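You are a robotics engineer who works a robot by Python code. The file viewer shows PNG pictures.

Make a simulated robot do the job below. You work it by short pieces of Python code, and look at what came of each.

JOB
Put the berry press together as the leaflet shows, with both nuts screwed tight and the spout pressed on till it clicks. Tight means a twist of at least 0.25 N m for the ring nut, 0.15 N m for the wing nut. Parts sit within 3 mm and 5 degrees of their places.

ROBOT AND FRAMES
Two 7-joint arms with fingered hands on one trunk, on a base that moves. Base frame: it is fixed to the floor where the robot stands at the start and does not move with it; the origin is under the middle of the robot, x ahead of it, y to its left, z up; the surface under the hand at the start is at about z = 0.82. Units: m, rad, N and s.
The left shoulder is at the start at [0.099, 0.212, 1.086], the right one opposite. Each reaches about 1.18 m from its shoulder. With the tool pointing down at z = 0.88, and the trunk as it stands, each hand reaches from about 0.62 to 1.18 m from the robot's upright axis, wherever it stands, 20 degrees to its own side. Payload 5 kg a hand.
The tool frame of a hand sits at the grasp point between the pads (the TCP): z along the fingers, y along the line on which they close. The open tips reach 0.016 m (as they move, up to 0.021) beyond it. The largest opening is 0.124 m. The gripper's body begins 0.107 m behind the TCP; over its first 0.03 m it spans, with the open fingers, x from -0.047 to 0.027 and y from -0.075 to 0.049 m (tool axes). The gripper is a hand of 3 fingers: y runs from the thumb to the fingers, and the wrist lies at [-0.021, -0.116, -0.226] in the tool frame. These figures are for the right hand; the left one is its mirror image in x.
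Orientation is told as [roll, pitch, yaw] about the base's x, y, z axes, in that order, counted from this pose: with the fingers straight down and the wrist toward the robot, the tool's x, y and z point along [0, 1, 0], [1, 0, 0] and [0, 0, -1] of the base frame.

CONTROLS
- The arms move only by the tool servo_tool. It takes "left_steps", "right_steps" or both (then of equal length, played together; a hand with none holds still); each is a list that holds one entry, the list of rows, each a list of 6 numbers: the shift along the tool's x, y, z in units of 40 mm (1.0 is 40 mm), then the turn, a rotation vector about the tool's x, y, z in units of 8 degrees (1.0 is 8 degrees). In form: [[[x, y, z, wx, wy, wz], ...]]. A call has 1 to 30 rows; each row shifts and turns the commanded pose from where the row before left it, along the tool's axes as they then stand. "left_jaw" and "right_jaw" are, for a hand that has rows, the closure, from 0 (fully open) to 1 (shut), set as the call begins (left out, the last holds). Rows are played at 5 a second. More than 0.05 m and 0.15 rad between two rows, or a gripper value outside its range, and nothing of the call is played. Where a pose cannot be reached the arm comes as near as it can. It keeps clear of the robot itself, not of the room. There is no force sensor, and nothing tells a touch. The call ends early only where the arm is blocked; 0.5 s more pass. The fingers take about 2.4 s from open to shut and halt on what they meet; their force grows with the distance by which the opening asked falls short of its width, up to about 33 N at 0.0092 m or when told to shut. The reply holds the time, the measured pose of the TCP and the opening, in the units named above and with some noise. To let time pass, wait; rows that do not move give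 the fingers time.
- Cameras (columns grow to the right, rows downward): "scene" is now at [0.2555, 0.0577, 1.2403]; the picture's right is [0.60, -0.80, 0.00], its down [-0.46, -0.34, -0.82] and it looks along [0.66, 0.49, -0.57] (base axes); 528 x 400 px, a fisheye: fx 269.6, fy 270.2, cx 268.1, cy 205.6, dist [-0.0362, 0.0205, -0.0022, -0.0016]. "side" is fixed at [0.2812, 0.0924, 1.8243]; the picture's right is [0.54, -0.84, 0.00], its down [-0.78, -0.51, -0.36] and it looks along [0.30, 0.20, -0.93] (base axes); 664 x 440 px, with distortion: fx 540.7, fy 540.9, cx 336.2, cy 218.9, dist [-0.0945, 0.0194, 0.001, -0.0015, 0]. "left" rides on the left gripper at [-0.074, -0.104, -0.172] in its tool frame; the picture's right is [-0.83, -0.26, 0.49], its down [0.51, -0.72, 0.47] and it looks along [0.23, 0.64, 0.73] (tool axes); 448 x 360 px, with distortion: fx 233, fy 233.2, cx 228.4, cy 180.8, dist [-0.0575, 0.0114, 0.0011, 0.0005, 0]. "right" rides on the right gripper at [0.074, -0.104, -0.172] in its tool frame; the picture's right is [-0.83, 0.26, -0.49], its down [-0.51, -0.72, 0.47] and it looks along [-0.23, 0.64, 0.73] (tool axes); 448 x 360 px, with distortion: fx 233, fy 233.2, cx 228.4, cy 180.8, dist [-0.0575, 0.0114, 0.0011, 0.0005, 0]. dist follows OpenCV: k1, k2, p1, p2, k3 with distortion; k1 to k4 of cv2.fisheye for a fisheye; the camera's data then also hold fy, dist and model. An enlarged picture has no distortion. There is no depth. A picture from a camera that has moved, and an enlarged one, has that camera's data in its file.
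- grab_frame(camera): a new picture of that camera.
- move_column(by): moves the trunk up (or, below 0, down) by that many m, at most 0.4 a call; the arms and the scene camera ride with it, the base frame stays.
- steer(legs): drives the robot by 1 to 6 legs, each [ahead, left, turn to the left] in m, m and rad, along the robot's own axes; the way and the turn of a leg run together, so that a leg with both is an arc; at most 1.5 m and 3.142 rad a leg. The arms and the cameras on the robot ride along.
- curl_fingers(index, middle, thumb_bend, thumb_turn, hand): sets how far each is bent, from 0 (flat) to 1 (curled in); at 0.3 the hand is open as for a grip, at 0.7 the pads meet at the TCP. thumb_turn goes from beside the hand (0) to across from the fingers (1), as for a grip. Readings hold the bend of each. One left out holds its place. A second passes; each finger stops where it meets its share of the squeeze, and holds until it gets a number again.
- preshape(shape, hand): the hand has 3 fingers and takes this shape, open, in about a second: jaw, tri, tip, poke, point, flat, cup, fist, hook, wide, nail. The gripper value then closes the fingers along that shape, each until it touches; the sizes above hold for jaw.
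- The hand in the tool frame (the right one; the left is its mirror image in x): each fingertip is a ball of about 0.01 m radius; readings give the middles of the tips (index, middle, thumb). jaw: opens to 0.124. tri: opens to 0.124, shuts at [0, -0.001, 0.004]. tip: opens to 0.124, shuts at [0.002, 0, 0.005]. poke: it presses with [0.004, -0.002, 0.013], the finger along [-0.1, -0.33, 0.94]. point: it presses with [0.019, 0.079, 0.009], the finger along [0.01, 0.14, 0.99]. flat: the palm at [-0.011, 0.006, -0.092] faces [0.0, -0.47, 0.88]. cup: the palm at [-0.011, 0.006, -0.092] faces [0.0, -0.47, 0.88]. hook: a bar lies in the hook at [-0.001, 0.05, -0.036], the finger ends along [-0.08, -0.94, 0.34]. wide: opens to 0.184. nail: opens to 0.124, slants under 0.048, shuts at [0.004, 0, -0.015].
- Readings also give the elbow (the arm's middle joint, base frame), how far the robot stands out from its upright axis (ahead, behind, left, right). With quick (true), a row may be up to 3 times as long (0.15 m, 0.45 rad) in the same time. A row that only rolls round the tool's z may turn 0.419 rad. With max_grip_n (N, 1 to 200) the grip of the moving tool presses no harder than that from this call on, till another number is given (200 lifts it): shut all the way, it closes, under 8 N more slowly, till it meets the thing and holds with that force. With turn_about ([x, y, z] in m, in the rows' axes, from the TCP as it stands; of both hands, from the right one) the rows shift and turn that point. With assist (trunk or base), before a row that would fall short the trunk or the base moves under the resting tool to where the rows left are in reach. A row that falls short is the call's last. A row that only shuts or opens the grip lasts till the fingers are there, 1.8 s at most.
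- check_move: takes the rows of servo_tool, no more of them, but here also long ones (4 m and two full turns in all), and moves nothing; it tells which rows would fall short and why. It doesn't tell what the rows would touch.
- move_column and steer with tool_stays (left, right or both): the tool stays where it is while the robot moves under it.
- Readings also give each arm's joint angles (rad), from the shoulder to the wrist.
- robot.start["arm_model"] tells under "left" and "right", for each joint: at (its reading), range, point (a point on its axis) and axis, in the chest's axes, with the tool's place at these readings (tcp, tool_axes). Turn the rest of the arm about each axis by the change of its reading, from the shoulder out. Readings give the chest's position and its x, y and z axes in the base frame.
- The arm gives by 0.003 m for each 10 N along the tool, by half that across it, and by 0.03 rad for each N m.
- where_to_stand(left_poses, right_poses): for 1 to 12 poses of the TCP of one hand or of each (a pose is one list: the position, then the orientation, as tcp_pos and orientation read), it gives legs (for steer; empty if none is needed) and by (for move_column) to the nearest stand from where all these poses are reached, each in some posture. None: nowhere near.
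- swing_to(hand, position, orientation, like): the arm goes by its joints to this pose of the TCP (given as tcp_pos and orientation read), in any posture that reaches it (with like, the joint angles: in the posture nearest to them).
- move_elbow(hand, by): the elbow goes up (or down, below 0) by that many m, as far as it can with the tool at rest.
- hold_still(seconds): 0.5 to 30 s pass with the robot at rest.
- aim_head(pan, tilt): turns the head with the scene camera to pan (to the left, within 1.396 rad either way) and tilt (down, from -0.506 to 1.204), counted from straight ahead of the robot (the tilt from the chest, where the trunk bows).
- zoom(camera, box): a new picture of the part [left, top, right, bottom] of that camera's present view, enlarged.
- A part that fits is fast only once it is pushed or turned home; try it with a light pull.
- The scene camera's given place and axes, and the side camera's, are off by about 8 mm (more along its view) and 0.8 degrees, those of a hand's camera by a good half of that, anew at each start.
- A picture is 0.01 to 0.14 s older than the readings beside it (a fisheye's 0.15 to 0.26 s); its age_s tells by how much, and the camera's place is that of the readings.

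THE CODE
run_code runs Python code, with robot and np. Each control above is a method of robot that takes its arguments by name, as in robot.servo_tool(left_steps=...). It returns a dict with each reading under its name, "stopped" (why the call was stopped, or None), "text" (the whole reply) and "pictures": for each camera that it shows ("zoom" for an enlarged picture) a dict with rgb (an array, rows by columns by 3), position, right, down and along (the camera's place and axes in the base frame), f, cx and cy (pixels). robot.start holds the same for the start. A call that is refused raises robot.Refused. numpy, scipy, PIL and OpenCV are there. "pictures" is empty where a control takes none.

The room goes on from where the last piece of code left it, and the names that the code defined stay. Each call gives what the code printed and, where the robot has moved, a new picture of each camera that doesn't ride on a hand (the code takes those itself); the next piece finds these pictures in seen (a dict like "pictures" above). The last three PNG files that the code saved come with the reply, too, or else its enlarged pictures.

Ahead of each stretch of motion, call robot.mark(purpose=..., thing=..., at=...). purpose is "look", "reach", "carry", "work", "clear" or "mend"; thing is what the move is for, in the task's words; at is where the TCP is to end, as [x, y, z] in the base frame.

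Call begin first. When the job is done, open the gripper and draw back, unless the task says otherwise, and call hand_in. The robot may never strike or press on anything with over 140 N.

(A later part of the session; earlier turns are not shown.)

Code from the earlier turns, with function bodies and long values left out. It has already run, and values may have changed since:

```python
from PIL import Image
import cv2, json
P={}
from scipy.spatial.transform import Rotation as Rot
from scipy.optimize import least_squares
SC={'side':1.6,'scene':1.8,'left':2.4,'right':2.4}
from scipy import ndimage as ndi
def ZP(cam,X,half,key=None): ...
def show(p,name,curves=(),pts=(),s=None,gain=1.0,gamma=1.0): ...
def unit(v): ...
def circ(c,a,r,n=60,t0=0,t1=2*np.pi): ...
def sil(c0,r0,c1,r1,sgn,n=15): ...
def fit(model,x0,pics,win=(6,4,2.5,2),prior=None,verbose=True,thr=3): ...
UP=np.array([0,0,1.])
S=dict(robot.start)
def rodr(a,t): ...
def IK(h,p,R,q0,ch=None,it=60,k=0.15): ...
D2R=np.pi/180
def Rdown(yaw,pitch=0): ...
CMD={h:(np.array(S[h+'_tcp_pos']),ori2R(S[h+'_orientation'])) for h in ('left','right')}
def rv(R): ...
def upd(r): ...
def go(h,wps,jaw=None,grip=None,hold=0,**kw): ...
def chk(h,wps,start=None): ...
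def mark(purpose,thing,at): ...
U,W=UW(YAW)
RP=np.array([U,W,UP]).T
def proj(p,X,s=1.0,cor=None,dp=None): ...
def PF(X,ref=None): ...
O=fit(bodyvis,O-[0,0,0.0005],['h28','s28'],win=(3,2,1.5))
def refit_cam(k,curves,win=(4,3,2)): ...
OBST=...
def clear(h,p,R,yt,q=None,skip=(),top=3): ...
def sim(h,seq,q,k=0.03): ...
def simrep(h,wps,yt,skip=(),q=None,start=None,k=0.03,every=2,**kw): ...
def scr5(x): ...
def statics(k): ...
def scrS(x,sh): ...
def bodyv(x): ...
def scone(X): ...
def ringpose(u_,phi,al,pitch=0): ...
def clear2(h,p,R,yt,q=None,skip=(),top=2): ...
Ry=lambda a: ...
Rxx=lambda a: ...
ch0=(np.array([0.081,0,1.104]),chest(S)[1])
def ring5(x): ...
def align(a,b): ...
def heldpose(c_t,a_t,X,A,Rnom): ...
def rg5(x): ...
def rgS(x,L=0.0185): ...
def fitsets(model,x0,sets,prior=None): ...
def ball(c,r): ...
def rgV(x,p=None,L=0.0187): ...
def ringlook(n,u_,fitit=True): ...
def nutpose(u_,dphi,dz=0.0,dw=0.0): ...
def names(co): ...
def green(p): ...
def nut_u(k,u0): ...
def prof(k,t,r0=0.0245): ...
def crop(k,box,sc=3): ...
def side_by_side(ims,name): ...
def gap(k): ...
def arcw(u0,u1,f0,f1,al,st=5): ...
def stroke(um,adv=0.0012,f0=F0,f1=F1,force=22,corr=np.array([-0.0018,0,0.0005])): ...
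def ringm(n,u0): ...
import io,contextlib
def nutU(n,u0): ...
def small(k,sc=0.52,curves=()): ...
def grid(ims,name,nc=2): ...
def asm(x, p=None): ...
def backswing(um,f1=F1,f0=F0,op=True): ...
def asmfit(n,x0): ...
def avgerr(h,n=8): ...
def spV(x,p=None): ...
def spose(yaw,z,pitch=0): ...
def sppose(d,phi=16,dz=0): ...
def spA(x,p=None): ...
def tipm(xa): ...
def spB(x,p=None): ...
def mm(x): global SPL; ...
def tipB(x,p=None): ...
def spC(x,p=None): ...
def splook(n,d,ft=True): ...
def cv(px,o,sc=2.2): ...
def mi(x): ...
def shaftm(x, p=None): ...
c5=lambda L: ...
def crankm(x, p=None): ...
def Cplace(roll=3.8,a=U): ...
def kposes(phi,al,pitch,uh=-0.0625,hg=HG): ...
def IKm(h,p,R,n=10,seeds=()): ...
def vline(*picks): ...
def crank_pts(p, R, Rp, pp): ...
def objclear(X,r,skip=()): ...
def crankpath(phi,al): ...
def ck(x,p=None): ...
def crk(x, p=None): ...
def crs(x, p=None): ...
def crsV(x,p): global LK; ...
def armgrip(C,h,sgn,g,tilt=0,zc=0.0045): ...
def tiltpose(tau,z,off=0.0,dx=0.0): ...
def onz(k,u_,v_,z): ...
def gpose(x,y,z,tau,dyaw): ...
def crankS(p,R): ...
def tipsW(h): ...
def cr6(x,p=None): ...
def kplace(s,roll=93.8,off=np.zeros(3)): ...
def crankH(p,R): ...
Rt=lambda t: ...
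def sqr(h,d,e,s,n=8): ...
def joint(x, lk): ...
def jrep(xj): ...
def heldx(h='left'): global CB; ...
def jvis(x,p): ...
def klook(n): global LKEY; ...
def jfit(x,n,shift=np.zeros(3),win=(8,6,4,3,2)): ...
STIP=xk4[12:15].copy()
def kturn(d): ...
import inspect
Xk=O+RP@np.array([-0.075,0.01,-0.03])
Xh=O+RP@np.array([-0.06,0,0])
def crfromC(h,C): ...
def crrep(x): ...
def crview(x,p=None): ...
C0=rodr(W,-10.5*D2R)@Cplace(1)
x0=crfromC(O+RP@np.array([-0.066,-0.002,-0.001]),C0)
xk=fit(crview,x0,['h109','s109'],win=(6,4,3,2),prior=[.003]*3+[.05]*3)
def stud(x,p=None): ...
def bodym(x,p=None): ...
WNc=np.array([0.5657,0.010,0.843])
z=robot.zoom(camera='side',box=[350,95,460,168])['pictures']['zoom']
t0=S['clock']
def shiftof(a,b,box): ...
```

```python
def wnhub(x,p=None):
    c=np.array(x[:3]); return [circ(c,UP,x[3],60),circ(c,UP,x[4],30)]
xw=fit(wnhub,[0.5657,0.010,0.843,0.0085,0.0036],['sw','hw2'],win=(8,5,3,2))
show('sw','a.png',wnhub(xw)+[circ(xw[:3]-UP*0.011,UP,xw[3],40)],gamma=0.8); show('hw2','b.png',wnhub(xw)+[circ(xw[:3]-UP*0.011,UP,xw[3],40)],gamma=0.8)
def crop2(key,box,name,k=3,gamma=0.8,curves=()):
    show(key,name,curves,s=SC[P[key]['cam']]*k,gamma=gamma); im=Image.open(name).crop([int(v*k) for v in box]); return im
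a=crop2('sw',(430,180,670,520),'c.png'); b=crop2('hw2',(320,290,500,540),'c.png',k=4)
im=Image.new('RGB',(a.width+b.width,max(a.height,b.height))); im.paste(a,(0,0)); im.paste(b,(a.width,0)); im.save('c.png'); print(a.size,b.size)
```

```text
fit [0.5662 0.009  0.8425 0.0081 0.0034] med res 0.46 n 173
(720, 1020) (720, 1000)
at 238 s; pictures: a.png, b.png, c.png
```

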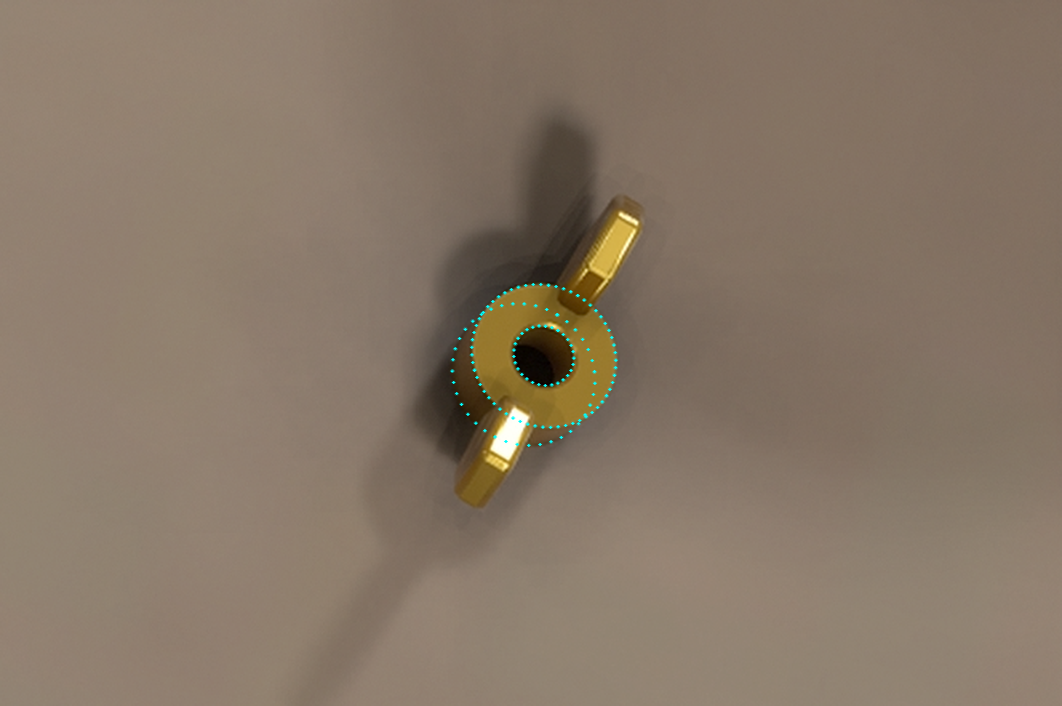

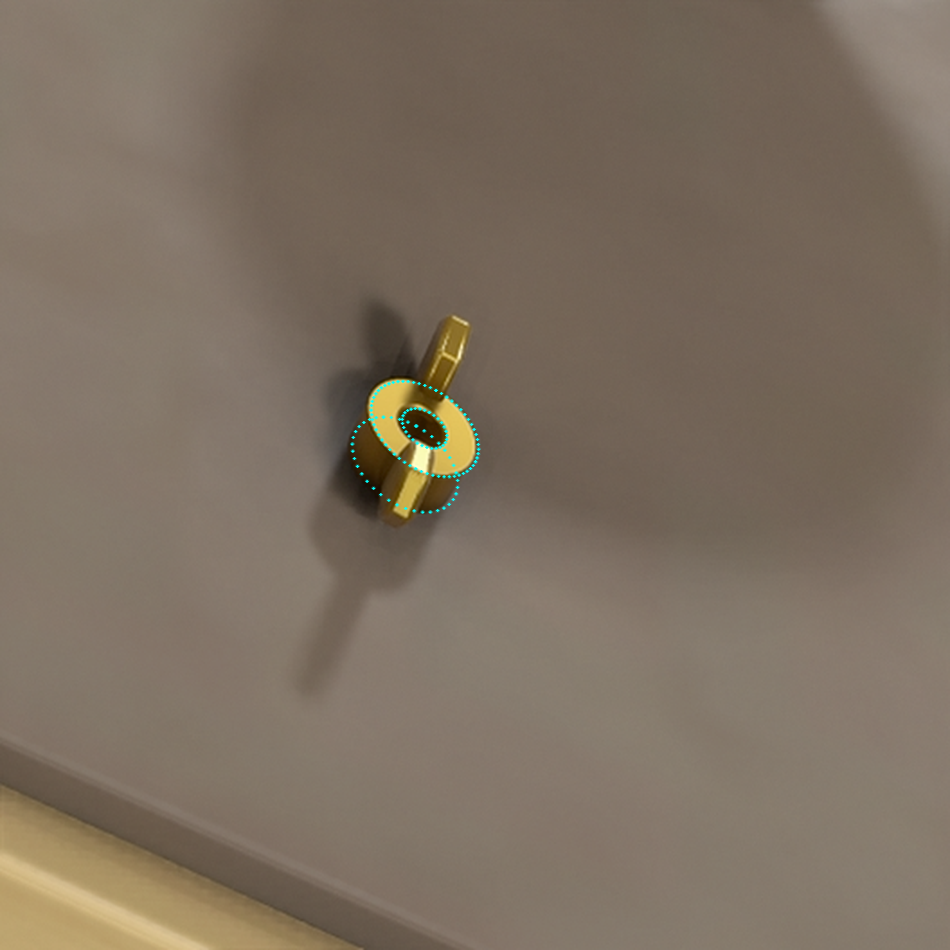

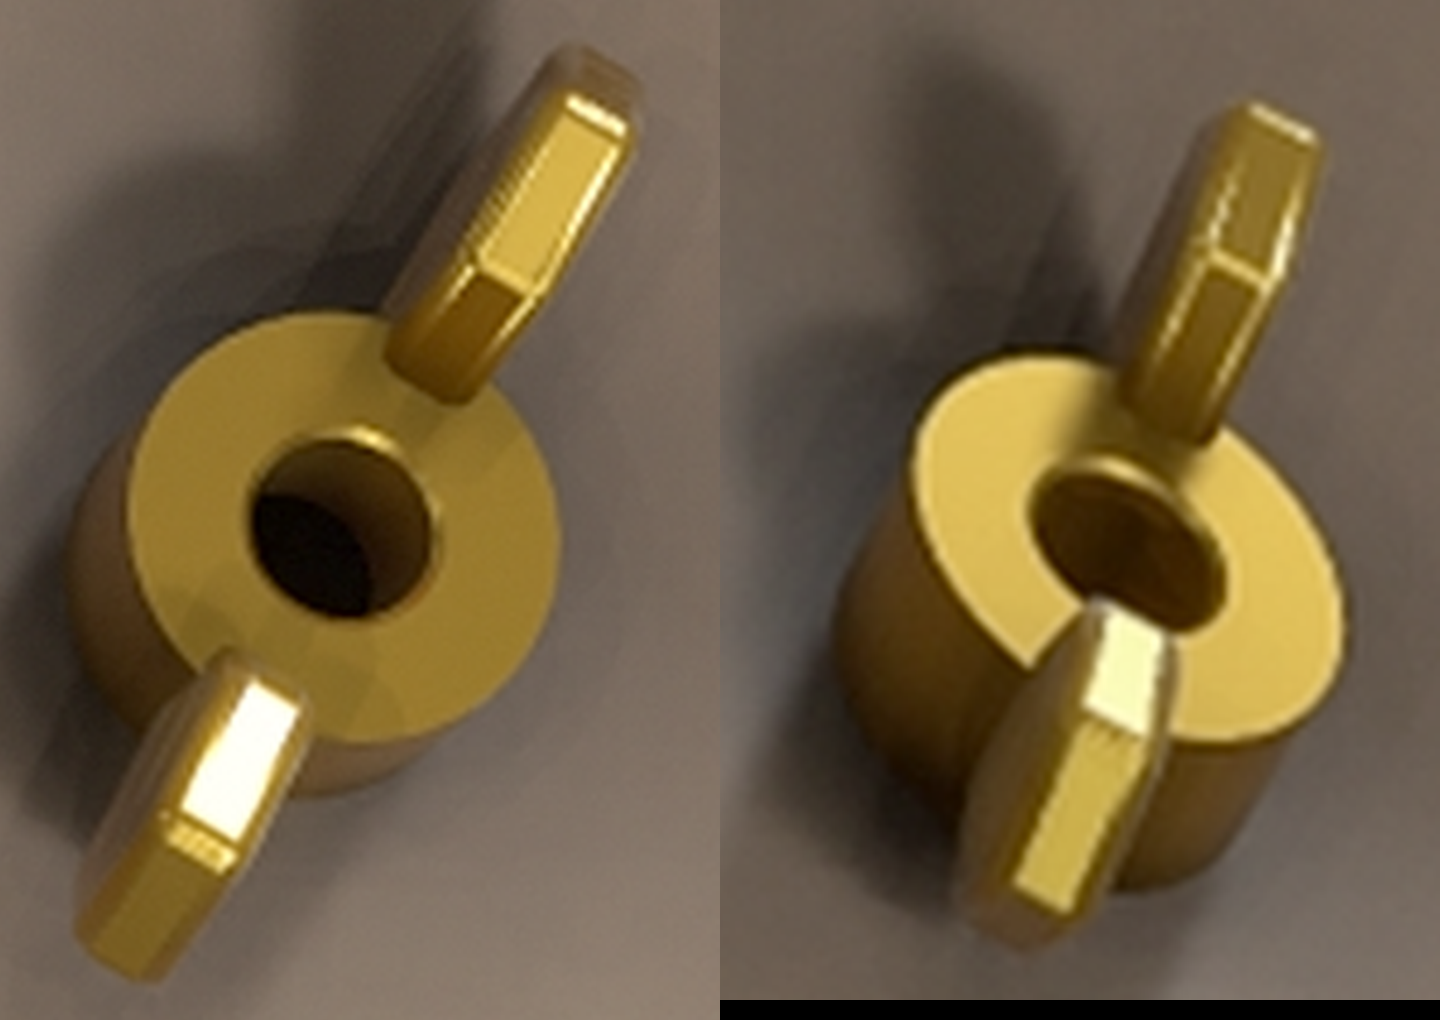

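```python
Ls=lambda x,y:(430+x/3,180+y/3); Lh=lambda x,y:(320+(x-720)/4,290+y/4)
obs=[(0,1,'sw',Ls(425,382)),(0,1,'hw2',Lh(1168,428)),(1,1,'sw',Ls(503,277)),(1,1,'hw2',Lh(1240,268)),(2,1,'sw',Ls(595,115)),(2,1,'hw2',Lh(1283,122)),
     (1,-1,'sw',Ls(270,688)),(1,-1,'hw2',Lh(1135,622)),(2,-1,'sw',Ls(203,840)),(2,-1,'hw2',Lh(1112,740)),(3,-1,'sw',Ls(115,965)),(3,-1,'hw2',Lh(1045,898))]
WN=xw[:3].copy(); WB=WN-UP*0.011
def fw(x):
    e=np.array([np.cos(x[0]),np.sin(x[0]),0]); V=x[1:].reshape(-1,2)
    return np.concatenate([proj(P[k],WB+e*g*V[i,0]+UP*V[i,1],SC[P[k]['cam']])-np.array(uv) for i,g,k,uv in obs])
s_=least_squares(fw,np.r_[0,0.006,0.011,0.01,0.019,0.017,0.022,0.02,0.014],x_scale=0.001); print(s_.x[0]/D2R,np.round(s_.x[1:].reshape(-1,2)*1000,1),np.round(s_.fun,1))
WPSI=s_.x[0]; WV=s_.x[1:].reshape(-1,2)
# leaflet thumbnails of the wing nut, for its outline
z=robot.zoom(camera='side',box=[400,105,418,119])['pictures']['zoom']; Image.fromarray(z['rgb']).save('a.png')
ks=[k for k in P if P[k].get('cam') in('left','right')]; print(ks[-40:])
```

```text
0.668759085374766 [[ 6.4 11.1]
 [ 9.1 19.1]
 [15.9 20.6]
 [20.  14.8]] [-1.7 -0.7  0.9 -0.1 -1.5 -0.2  1.2  0.7 -1.2  0.   2.2  0.6  0.3  1.3  2.7  0.3 -2.8 -0.3  1.9 -0.4 -1.4 -0.9  1.7  0.6]
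['r34', 'r35', 'r36', 'r38', 'r39', 'r40', 'r41', 'r48', 'r49', 'r50', 'r51', 'r52', 'r56', 'r57', 'r68', 'r74', 'r76', 'r77', 'l88', 'l89', 'l90', 'l91', 'l92', 'l94', 'l95', 'l96', 'l97', 'l98', 'l99', 'l100', 'l101', 'l102', 'l103', 'l104', 'l105', 'l106', 'cur_left', 'cur_right', 'l107', 'l108']
at 238 s; pictures: a.png
```

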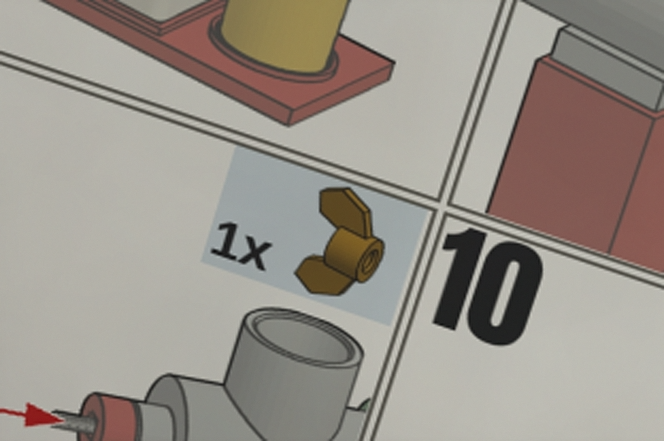

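```python
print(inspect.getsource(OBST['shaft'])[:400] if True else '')
def capsule(a,b,r):
    a=np.array(a,float); b=np.array(b,float)
    def f(X):
        t=np.clip((X-a)@(b-a)/((b-a)@(b-a)),0,1); return np.linalg.norm(X-(a+t[:,None]*(b-a)),axis=1)-r
    return f
def cylU(c,u0,u1,r):
    def f(X):
        du=np.maximum(u0-X[:,0],X[:,0]-u1); dr=np.hypot(X[:,1]-c[0],X[:,2]-c[1])-r
        return np.where((du>0)&(dr>0),np.hypot(du,dr),np.maximum(du,dr))
    return f
zO=O[2]
OBST['shaft']=capsule((-0.0745,-0.001,zO),(-0.05,-0.001,zO),0.003)
OBST['khub']=cylU((-0.001,zO-0.001),-0.0625,-0.0505,0.012)
OBST['karm']=capsule((-0.056,0,zO-0.01),(-0.052,0.002,zO-0.086),0.0065)
OBST['knob']=capsule((-0.062,0.002,zO-0.086),(-0.118,0.002,zO-0.088),0.0135)
def Rb(b):
    z=-UP*np.cos(b*D2R)+U*np.sin(b*D2R); y=U*np.cos(b*D2R)+UP*np.sin(b*D2R); return np.array([np.cross(y,z),y,z]).T
pc,Rc=CMD['left']; print(PF(pc),np.round(RP.T@Rc,2))
PFi=lambda u,w,z:O+RP@np.array([u,w,z])/1000
def pushpose(uc,zc=5.5,b=25):
    R=Rb(b); return PFi(uc,-1.0,zc)-R@np.array([0.0032,0.018,0.005]),R
for b in (20,25,30):
    for uc in (-80,-76,-73,-72):
        p,R=pushpose(uc,b=b); q,e,m,pts=IK('left',p,R,S['left_joint angles'],ch0)
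        print(b,uc,'m%.2f'%m,clear('left',p,R,0.018,q,(),5))
```

```text
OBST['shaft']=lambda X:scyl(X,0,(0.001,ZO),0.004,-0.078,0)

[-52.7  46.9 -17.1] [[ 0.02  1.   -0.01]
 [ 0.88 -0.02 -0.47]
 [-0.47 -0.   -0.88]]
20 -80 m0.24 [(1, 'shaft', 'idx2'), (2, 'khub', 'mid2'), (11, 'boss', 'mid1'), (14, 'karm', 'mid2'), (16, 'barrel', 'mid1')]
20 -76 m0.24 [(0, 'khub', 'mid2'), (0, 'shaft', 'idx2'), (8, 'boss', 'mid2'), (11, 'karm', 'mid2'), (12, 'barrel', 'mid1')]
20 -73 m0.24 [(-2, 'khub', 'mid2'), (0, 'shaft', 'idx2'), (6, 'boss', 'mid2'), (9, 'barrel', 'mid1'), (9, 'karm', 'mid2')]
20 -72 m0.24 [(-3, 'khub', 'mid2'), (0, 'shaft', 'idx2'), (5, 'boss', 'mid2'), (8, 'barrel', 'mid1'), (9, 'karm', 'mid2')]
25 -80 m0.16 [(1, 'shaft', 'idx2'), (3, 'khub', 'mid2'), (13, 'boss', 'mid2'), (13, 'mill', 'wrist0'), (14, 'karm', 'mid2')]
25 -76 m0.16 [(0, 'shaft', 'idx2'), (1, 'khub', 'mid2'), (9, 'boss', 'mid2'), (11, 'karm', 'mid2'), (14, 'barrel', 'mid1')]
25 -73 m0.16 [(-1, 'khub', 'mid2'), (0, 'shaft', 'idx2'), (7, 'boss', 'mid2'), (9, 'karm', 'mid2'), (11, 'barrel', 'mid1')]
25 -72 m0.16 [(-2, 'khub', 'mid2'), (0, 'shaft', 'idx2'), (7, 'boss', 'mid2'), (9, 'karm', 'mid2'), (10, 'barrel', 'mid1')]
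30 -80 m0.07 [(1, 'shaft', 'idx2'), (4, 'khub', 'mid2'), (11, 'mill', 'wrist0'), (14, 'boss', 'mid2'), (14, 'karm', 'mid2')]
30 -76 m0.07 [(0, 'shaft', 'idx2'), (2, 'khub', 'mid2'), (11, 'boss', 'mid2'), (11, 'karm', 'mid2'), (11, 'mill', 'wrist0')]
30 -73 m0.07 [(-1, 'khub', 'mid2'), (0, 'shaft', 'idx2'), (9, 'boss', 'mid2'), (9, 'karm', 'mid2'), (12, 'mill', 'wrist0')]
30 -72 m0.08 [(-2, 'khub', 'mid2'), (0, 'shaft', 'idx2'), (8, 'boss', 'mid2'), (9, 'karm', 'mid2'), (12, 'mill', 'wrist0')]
at 238 s; pictures: none, as the robot has not moved
```

```python
AX0=PFi(0,-1,-0.8)
def pushpose(uc,zc=7,b=20,g=10):
    Q=rodr(U,g*D2R); R=Q@Rb(b); return AX0+U*uc/1000+Q@UP*zc/1000-R@np.array([0.0032,0.018,0.005]),R
for b,g in ((20,0),(20,8),(20,15),(17,10),(23,12)):
    p,R=pushpose(-88,b=b,g=g); q,e,m,pts=IK('left',p,R,S['left_joint angles'],ch0)
    print(b,g,'m%.2f'%m,np.round(q,2),clear('left',p,R,0.018,q,('khub','karm','boss','barrel'),3))
    p,R=pushpose(-74,b=b,g=g); print('   ',clear('left',p,R,0.018,q,(),5))
ew=np.array([np.cos(WPSI),np.sin(WPSI),0])
for sgn in (1,-1):
    R=Rdown(-np.pi/2+WPSI); p=WB+ew*0.014*sgn+UP*0.0205
    for q,m,pts in IKm('left',p,R,8,[S['left_joint angles']]): print(sgn,np.round(q,2),round(m,2),np.round(pts[3],2))
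```

```text
20 0 m0.24 [-0.31  1.69  0.97  1.52  2.62 -1.39 -1.41] [(6, 'shaft', 'mid2'), (15, 'mill', 'wrist0'), (35, 'neck', 'mid1')]
    [(-1, 'khub', 'mid2'), (1, 'shaft', 'idx2'), (7, 'boss', 'mid2'), (10, 'barrel', 'mid1'), (10, 'karm', 'mid2')]
20 8 m0.29 [-0.19  1.64  0.87  1.59  2.58 -1.31 -1.49] [(6, 'shaft', 'mid2'), (34, 'neck', 'mid1'), (39, 'mill', 'wrist0')]
    [(-1, 'khub', 'mid2'), (1, 'shaft', 'idx2'), (7, 'boss', 'mid2'), (10, 'barrel', 'mid1'), (11, 'karm', 'idx2')]
20 15 m0.33 [-0.07  1.58  0.79  1.65  2.53 -1.25 -1.55] [(6, 'shaft', 'mid2'), (34, 'neck', 'mid1'), (57, 'knob', 'thumb3')]
    [(-1, 'khub', 'mid2'), (1, 'shaft', 'idx2'), (7, 'boss', 'mid2'), (10, 'barrel', 'mid1'), (10, 'karm', 'idx2')]
17 10 m0.36 [-0.12  1.63  0.84  1.63  2.51 -1.29 -1.46] [(6, 'shaft', 'mid2'), (31, 'neck', 'mid0'), (50, 'mill', 'wrist0')]
    [(-1, 'khub', 'mid2'), (1, 'shaft', 'idx2'), (6, 'boss', 'mid2'), (9, 'barrel', 'mid1'), (10, 'karm', 'idx2')]
23 12 m0.25 [-0.15  1.61  0.84  1.61  2.61 -1.28 -1.57] [(6, 'shaft', 'mid2'), (37, 'neck', 'mid1'), (47, 'mill', 'wrist0')]
    [(-1, 'khub', 'mid2'), (1, 'shaft', 'idx2'), (8, 'boss', 'mid2'), (10, 'karm', 'idx2'), (12, 'barrel', 'mid1')]
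1 [ 1.6   0.68 -0.89  2.13  1.5  -1.41 -0.3 ] 0.39 [0.43 0.49 0.89]
1 [-0.54  2.39  1.05  2.13  2.   -0.62 -0.47] 0.17 [0.45 0.51 1.22]
1 [-0.34  2.51  0.81  2.13 -0.85  0.45  2.46] 0.06 [0.44 0.47 1.3 ]
-1 [ 1.47  0.62 -0.75  2.2   1.44 -1.53 -0.27] 0.31 [0.42 0.47 0.85]
-1 [-0.51  2.38  1.03  2.2   1.95 -0.58 -0.39] 0.18 [0.44 0.52 1.23]
-1 [ 1.49  0.63 -0.77  2.2  -1.7   1.51  2.88] 0.12 [0.42 0.47 0.85]
at 238 s; pictures: none, as the robot has not moved
```

```python
def slerpR(Ra,Rb_,t): return Ra@Rot.from_rotvec(rv(Ra.T@Rb_)*t).as_matrix()
pp,Rp=pushpose(-88,b=19,g=10)
Rv_=rodr(U,0*D2R)@Rb(3)
w1=(PFi(-58,52,2),slerpR(Rc,Rv_,0.75)); w2=(PFi(-88,32,10),rodr(U,8*D2R)@Rb(12)); 
wps=[w1,w2,pushpose(-88,b=19,g=10),pushpose(-82,b=19,g=10)]
_=simrep('left',wps,0.018,every=1,blend=0.012,v=0.03)
chk('left',wps+[pushpose(-74,b=19,g=10)])
```

```text
0 [-54.   48.1 -12.5] e0.000 m0.21 elb [0.34 0.6  1.21] [(6, 'barrel', 'idx2'), (15, 'post', 'idx2')]
1 [-55.7  49.8  -6.3] e0.000 m0.26 elb [0.32 0.62 1.21] [(7, 'barrel', 'idx2'), (16, 'neck', 'idx1')]
2 [-57.5  51.4  -0.1] e0.000 m0.32 elb [0.29 0.63 1.21] [(8, 'barrel', 'idx2'), (14, 'neck', 'idx0')]
3 [-65.8  46.8   4.1] e0.000 m0.35 elb [0.26 0.65 1.19] [(5, 'barrel', 'idx2'), (10, 'neck', 'idx0')]
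4 [-77.4  39.1   7.2] e0.000 m0.37 elb [0.23 0.67 1.17] [(4, 'barrel', 'idx1'), (10, 'boss', 'idx2')]
5 [-90.   27.3   9.1] e0.000 m0.36 elb [0.19 0.68 1.15] [(2, 'khub', 'idx2'), (8, 'shaft', 'idx2')]
6 [-100.9    6.3    6.1] e0.000 m0.34 elb [0.17 0.69 1.12] [(-4, 'shaft', 'idx2'), (4, 'khub', 'idx2')]
7 [-100.6   -5.2    4.4] e0.000 m0.32 elb [0.15 0.69 1.11] [(3, 'shaft', 'idx2'), (4, 'khub', 'mid2')]
every row is in reach
left fingertips at the last pose, as now bent (base frame): [[0.634, 0.474, 0.973], [0.657, 0.478, 0.977], [0.638, 0.511, 0.964]]
at 238 s; pictures: scene, side
```

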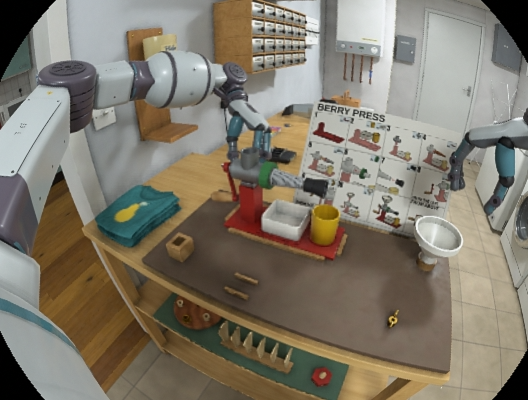

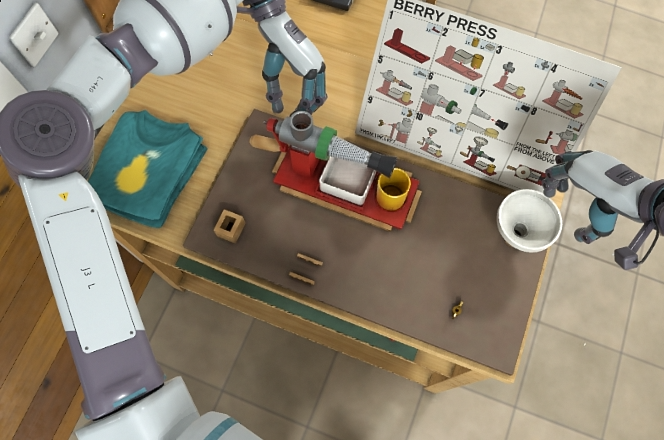

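```python
w1=(PFi(-62,60,2),slerpR(Rc,Rv_,0.75)); w2=(PFi(-108,48,12),rodr(U,8*D2R)@Rb(12))
wps=[w1,w2,pushpose(-100,zc=9,b=19,g=10),pushpose(-83,b=19,g=10)]
_=simrep('left',wps,0.018,every=1,blend=0.01,v=0.03)
```

```text
0 [-54.9  49.9 -12.6] e0.000 m0.21 elb [0.35 0.6  1.21] [(8, 'barrel', 'idx2'), (16, 'post', 'idx2')]
1 [-57.8  54.1  -6.6] e0.000 m0.26 elb [0.32 0.62 1.21] [(11, 'barrel', 'idx2'), (21, 'neck', 'idx1')]
2 [-60.8  58.3  -0.5] e0.000 m0.31 elb [0.3  0.63 1.21] [(15, 'barrel', 'idx2'), (22, 'neck', 'idx0')]
3 [-72.6  57.2   4.3] e0.000 m0.34 elb [0.27 0.65 1.2 ] [(16, 'barrel', 'idx2'), (22, 'neck', 'idx0')]
4 [-89.9  52.7   8.1] e0.000 m0.35 elb [0.24 0.66 1.18] [(21, 'barrel', 'idx1'), (24, 'khub', 'idx2')]
5 [-106.9   45.6   11.4] e0.000 m0.34 elb [0.21 0.67 1.16] [(11, 'mill', 'wrist0'), (24, 'khub', 'idx2')]
6 [-113.6   19.7    9. ] e0.000 m0.33 elb [0.18 0.68 1.13] [(11, 'shaft', 'idx2'), (17, 'khub', 'idx1')]
7 [-115.7   -2.7    6.4] e0.000 m0.33 elb [0.15 0.69 1.11] [(12, 'shaft', 'idx2'), (16, 'khub', 'mid1')]
8 [-101.6   -5.2    4.4] e0.000 m0.32 elb [0.15 0.69 1.11] [(3, 'shaft', 'idx2'), (5, 'khub', 'mid2')]
at 238 s; pictures: none, as the robot has not moved
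```

```python
w1=(PFi(-62,62,2),slerpR(Rc,Rv_,0.95)); w2=(PFi(-108,46,12),rodr(U,15*D2R)@Rb(12))
wps=[w1,w2,pushpose(-100,zc=9,b=19,g=12),pushpose(-83,b=19,g=12)]
_=simrep('left',wps,0.018,every=1,blend=0.01,v=0.03)
mark('mend','crank',pushpose(-74,b=19,g=12)[0])
r=go('left',wps,blend=0.01,v=0.03,hold=2)
print([PF(t) for t in tipsW('left')])
Xh2=O+RP@np.array([-0.07,0,-0.005])
ZP('scene',Xh2,0.06,'h112'); ZP('side',Xh2,0.05,'s112'); ZP('left',Xh2,0.05,'l112')
T=tipsW('left')
show('h112','a.png',cr6(xk),T); show('s112','b.png',cr6(xk),T); show('l112','c.png',(),T,gamma=0.8)
```

```text
0 [-54.7  50.  -13.1] e0.000 m0.21 elb [0.34 0.6  1.21] [(8, 'barrel', 'idx2'), (16, 'post', 'idx2')]
1 [-57.2  54.2  -7.8] e0.000 m0.27 elb [0.32 0.62 1.21] [(11, 'barrel', 'idx2'), (21, 'neck', 'idx1')]
2 [-59.8  58.4  -2.5] e0.000 m0.33 elb [0.29 0.63 1.21] [(15, 'barrel', 'idx2'), (21, 'neck', 'idx0')]
3 [-65.2  60.7   2.5] e0.000 m0.38 elb [0.27 0.65 1.2 ] [(17, 'barrel', 'idx2'), (20, 'neck', 'idx0')]
4 [-82.8  54.8   6.5] e0.000 m0.40 elb [0.23 0.67 1.17] [(16, 'barrel', 'idx1'), (22, 'neck', 'idx0')]
5 [-101.    48.5   10.5] e0.000 m0.40 elb [0.2  0.68 1.15] [(22, 'khub', 'idx2'), (26, 'boss', 'idx1')]
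6 [-112.4   24.6    9.6] e0.000 m0.37 elb [0.17 0.69 1.13] [(12, 'shaft', 'idx2'), (16, 'khub', 'idx1')]
7 [-116.5   -1.2    6.6] e0.000 m0.34 elb [0.15 0.69 1.11] [(12, 'shaft', 'idx2'), (17, 'khub', 'mid1')]
8 [-101.6   -5.3    4.3] e0.000 m0.34 elb [0.15 0.69 1.11] [(3, 'shaft', 'idx2'), (5, 'khub', 'mid2')]
left t 240.1 tcp [0.6368 0.5014 0.9751] err mm [-0.1 -2.1  3.1] rot deg [ 0.04  0.18 -0.27] w 0.0163 q [-0.161, 1.613, 0.897, 1.642, 2.525, -1.279, -1.487] elbow [0.1454, 0.6887, 1.1036] chest [0.0819, 0.0004, 1.099] [-0.0034, -0.0048, 0.0] stopped None
[array([-82. , -14.4,   5.5]), array([-81.7,   8.7,  10.4]), array([-118.6,   -4.1,   -3.8])]
at 240 s; pictures: scene, side, a.png, b.png, c.png
```

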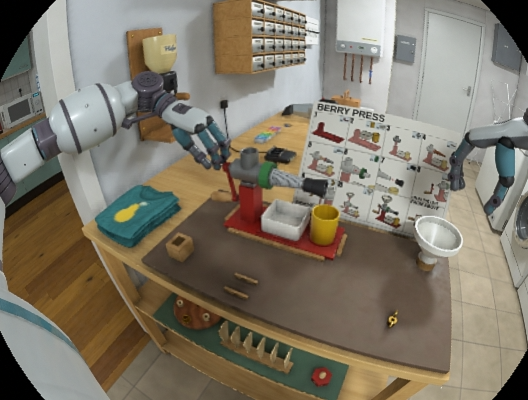

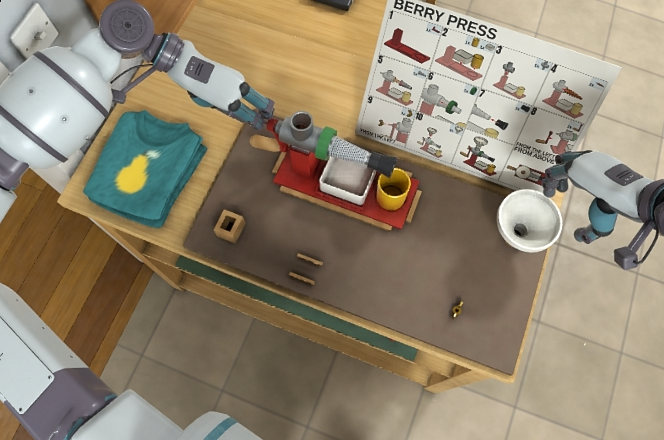

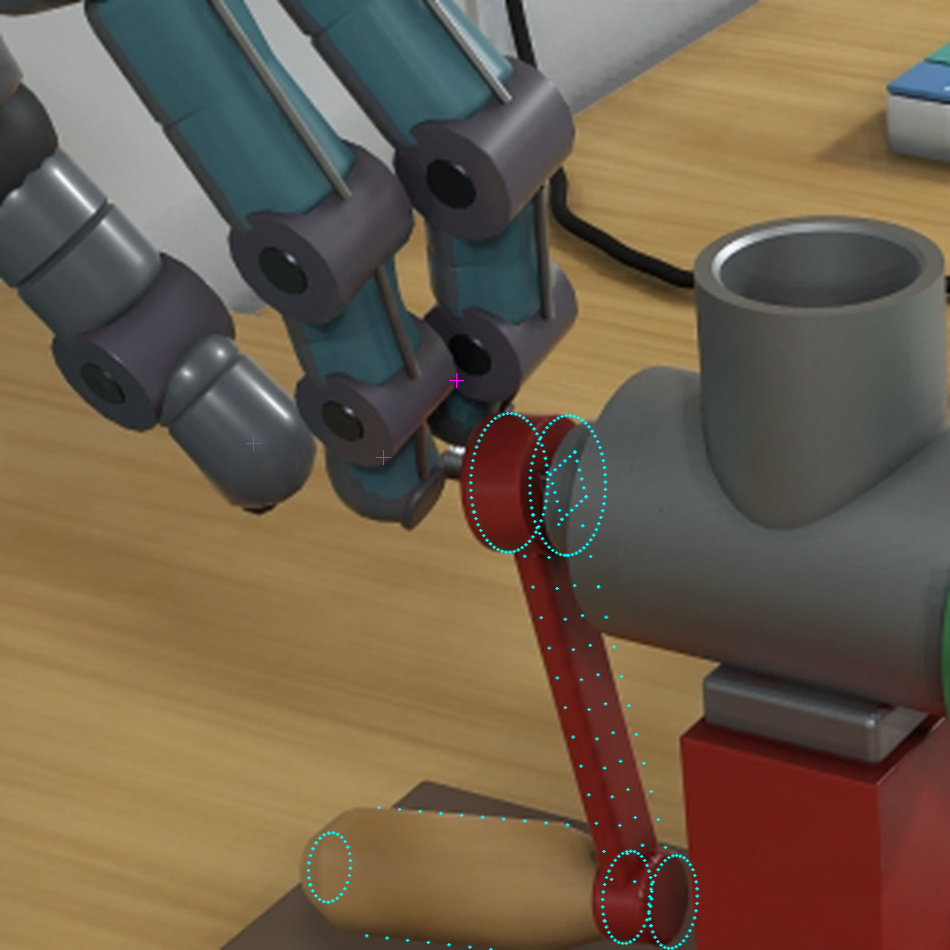

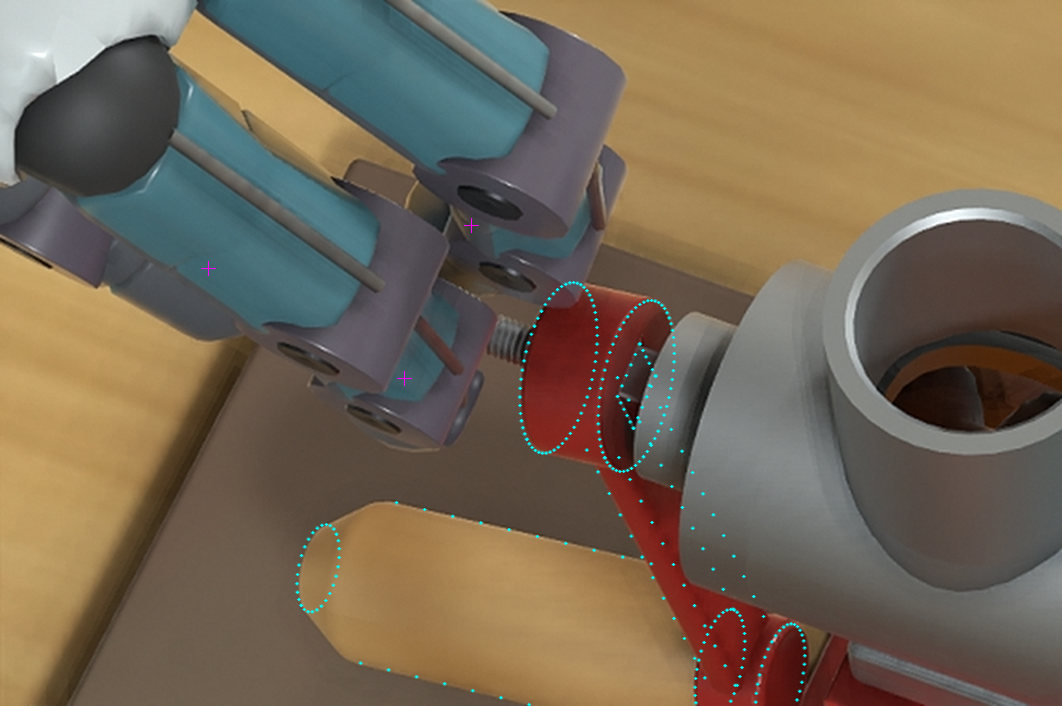

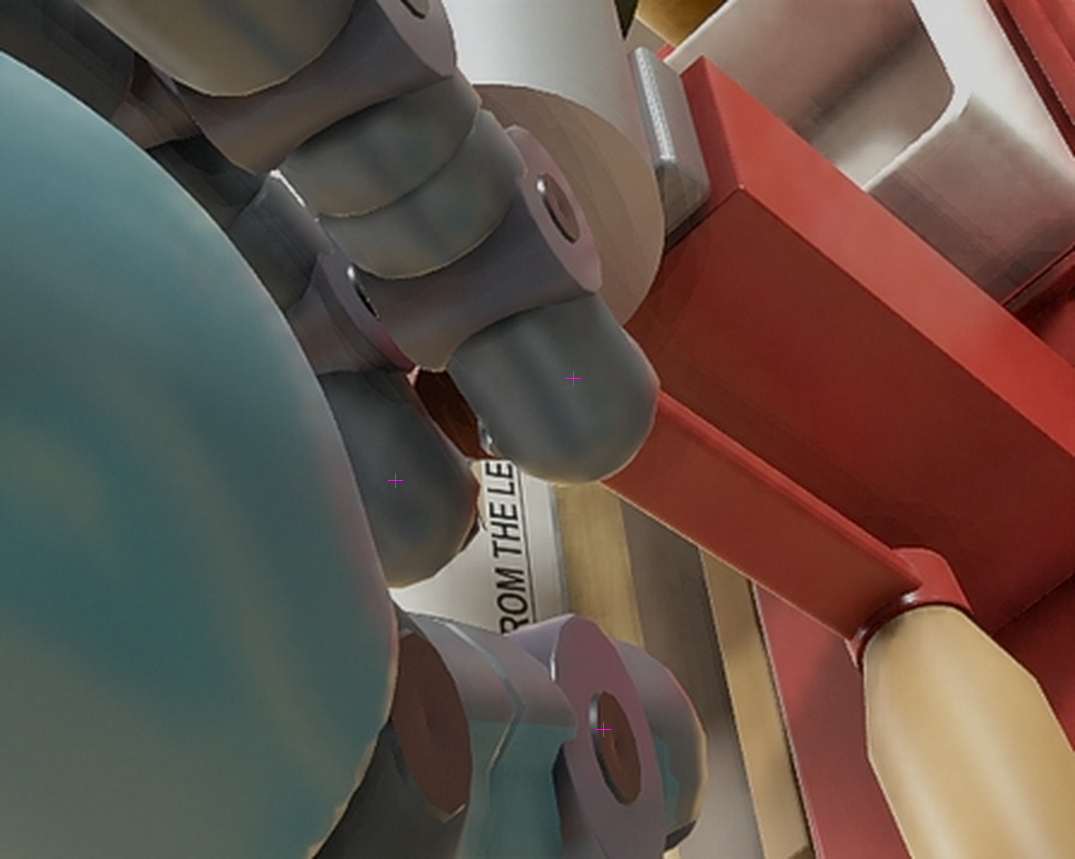

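```python
e0=avgerr('left',1)
r=go('left',[pushpose(-74,zc=5.5,b=19,g=12)],v=0.003,vend=0.002,hold=3)
e1=avgerr('left',1); print([PF(t) for t in tipsW('left')],S['left_fingertips'])
def kfit(n,x,win=(6,4,3,2)):
    ZP('scene',Xk,0.10,'h%d'%n); ZP('side',Xk,0.09,'s%d'%n)
    with contextlib.redirect_stdout(io.StringIO()): refit_cam('h%d'%n,statics(0)[5:])
    x=fit(crview,x,['h%d'%n,'s%d'%n],win=win,prior=[.003]*3+[.05]*3); crrep(x)
    show('h%d'%n,'a.png',cr6(x)); show('s%d'%n,'b.png',cr6(x)); return x
x1=kfit(113,crfromC(PFi(-62.5,-1,-0.5),rodr(W,-2*D2R)@Cplace(2)),win=(12,8,6,4,3,2))
ZP('side',Xh,0.04,'s113b'); show('s113b','c.png')
```

```text
err in press frame mm/deg [ 0.22 -0.08  0.75 -0.15  0.16 -0.15] sd [0. 0. 0. 0. 0. 0.]
left t 241.7 tcp [0.6392 0.4955 0.9731] err mm [0.3 0.8 2.6] rot deg [-0.07  0.16 -0.15] w 0.0168 q [-0.164, 1.618, 0.892, 1.653, 2.529, -1.26, -1.484] elbow [0.1517, 0.6872, 1.1095] chest [0.0821, 0.0002, 1.099] [-0.0034, -0.0049, 0.0] stopped None
err in press frame mm/deg [ 0.    0.77  1.58 -0.15 -0.01 -0.1 ] sd [0. 0. 0. 0. 0. 0.]
[array([-74.5, -13.1,   4.2]), array([-75.8,  11.2,  10.2]), array([-111.1,   -2.9,   -5.2])] [[-0.0086, 0.0179, 0.005], [0.0164, 0.0169, 0.0037], [-0.0006, -0.0204, 0.0037]]
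fit [ 0.6483  0.4637  0.9673 -0.3495  1.605   0.0102] med res 0.58 n 332
hub outer [-60.4  -1.6  -0.4] axis in PF [0.999 0.03  0.032] tilt pitch/yaw deg 1.8 1.7 arm angle to far deg 0.4
at 242 s; pictures: scene, side, a.png, b.png, c.png
```

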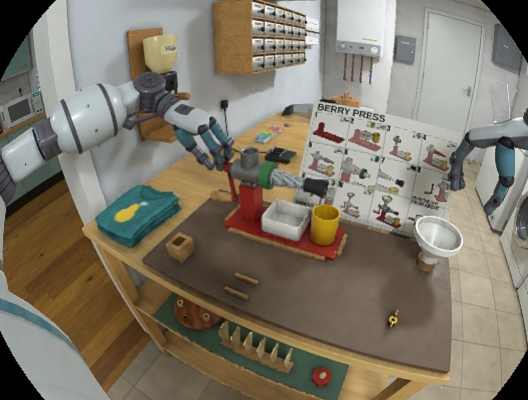

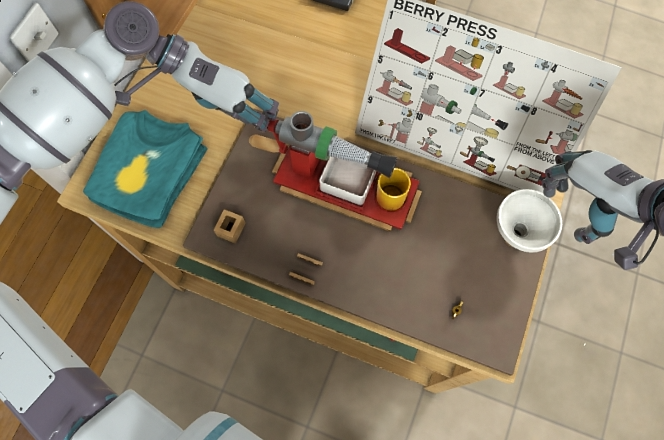

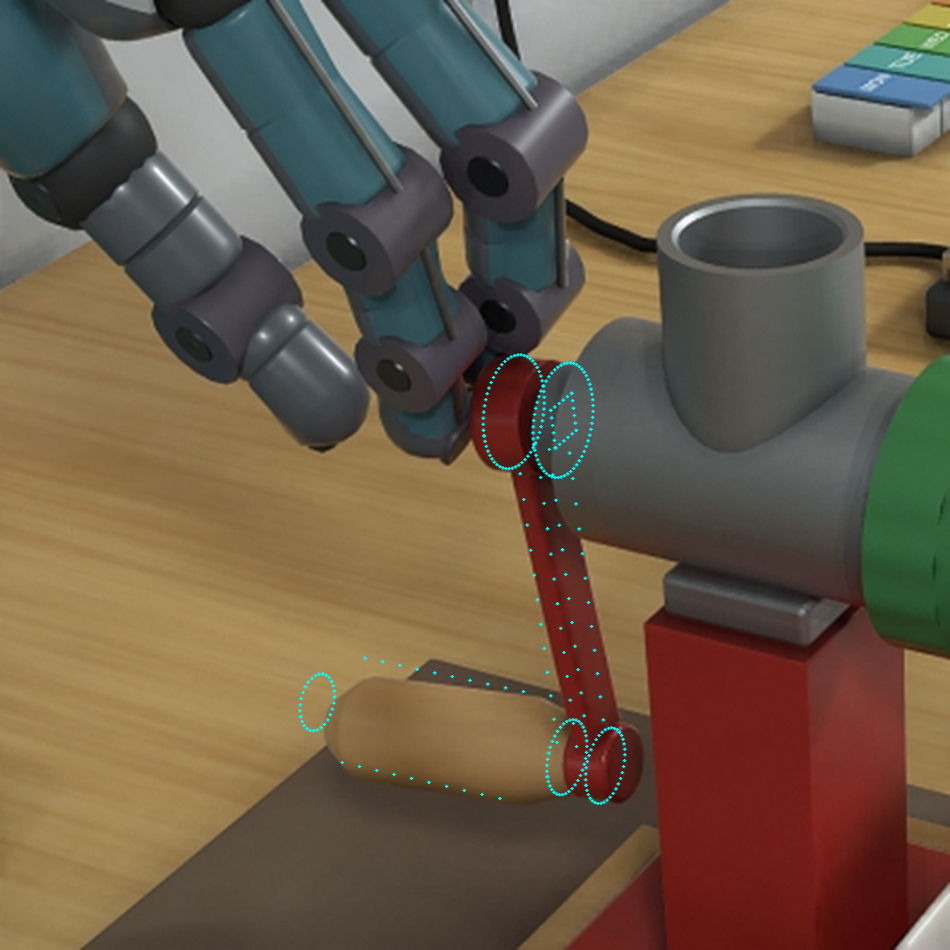

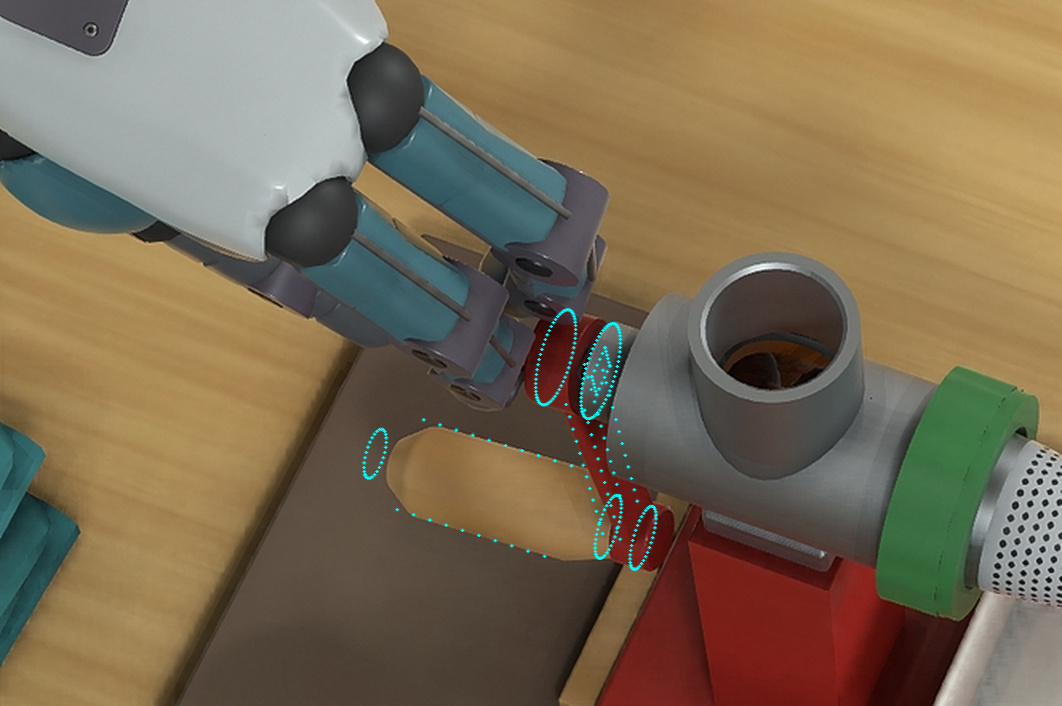

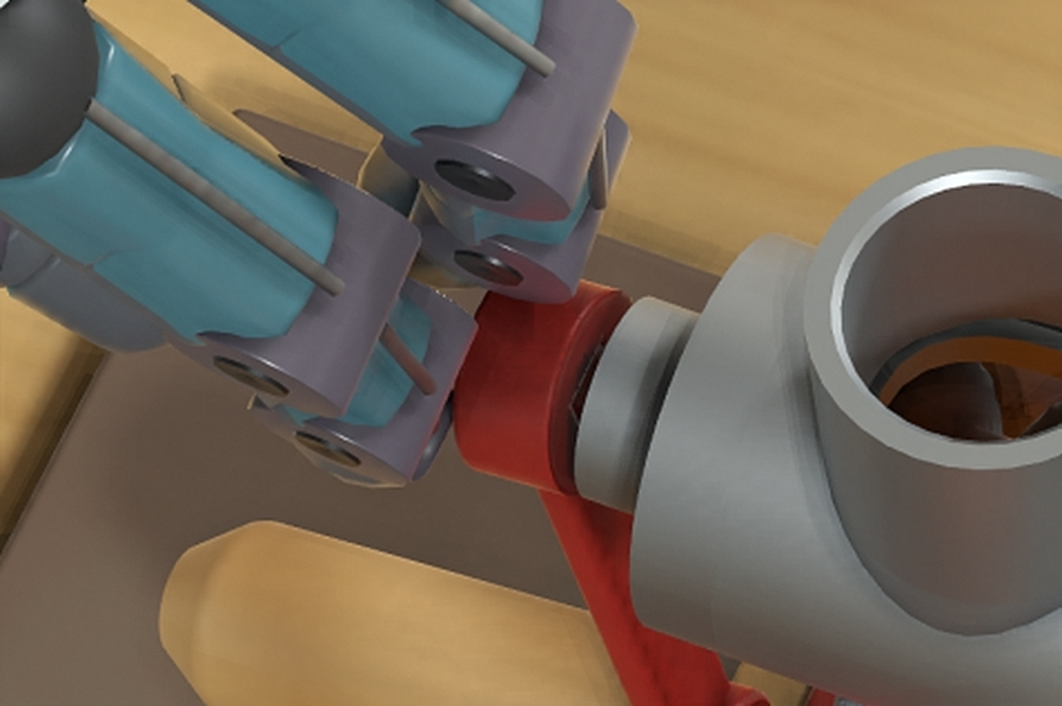

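```python
x1=kfit(113,crfromC(PFi(-63.3,-1.4,-1.5),rodr(W,-6*D2R)@Cplace(1)),win=(5,4,3,2))
show('s113b','c.png',cr6(x1)[:3])
```

```text
fit [ 0.648   0.4665  0.9663 -0.3932  1.5863 -0.0752] med res 0.5 n 457
hub outer [-63.3  -1.4  -1.4] axis in PF [0.993 0.008 0.115] tilt pitch/yaw deg 6.6 0.5 arm angle to far deg 0.9
at 242 s; pictures: a.png, b.png, c.png
```

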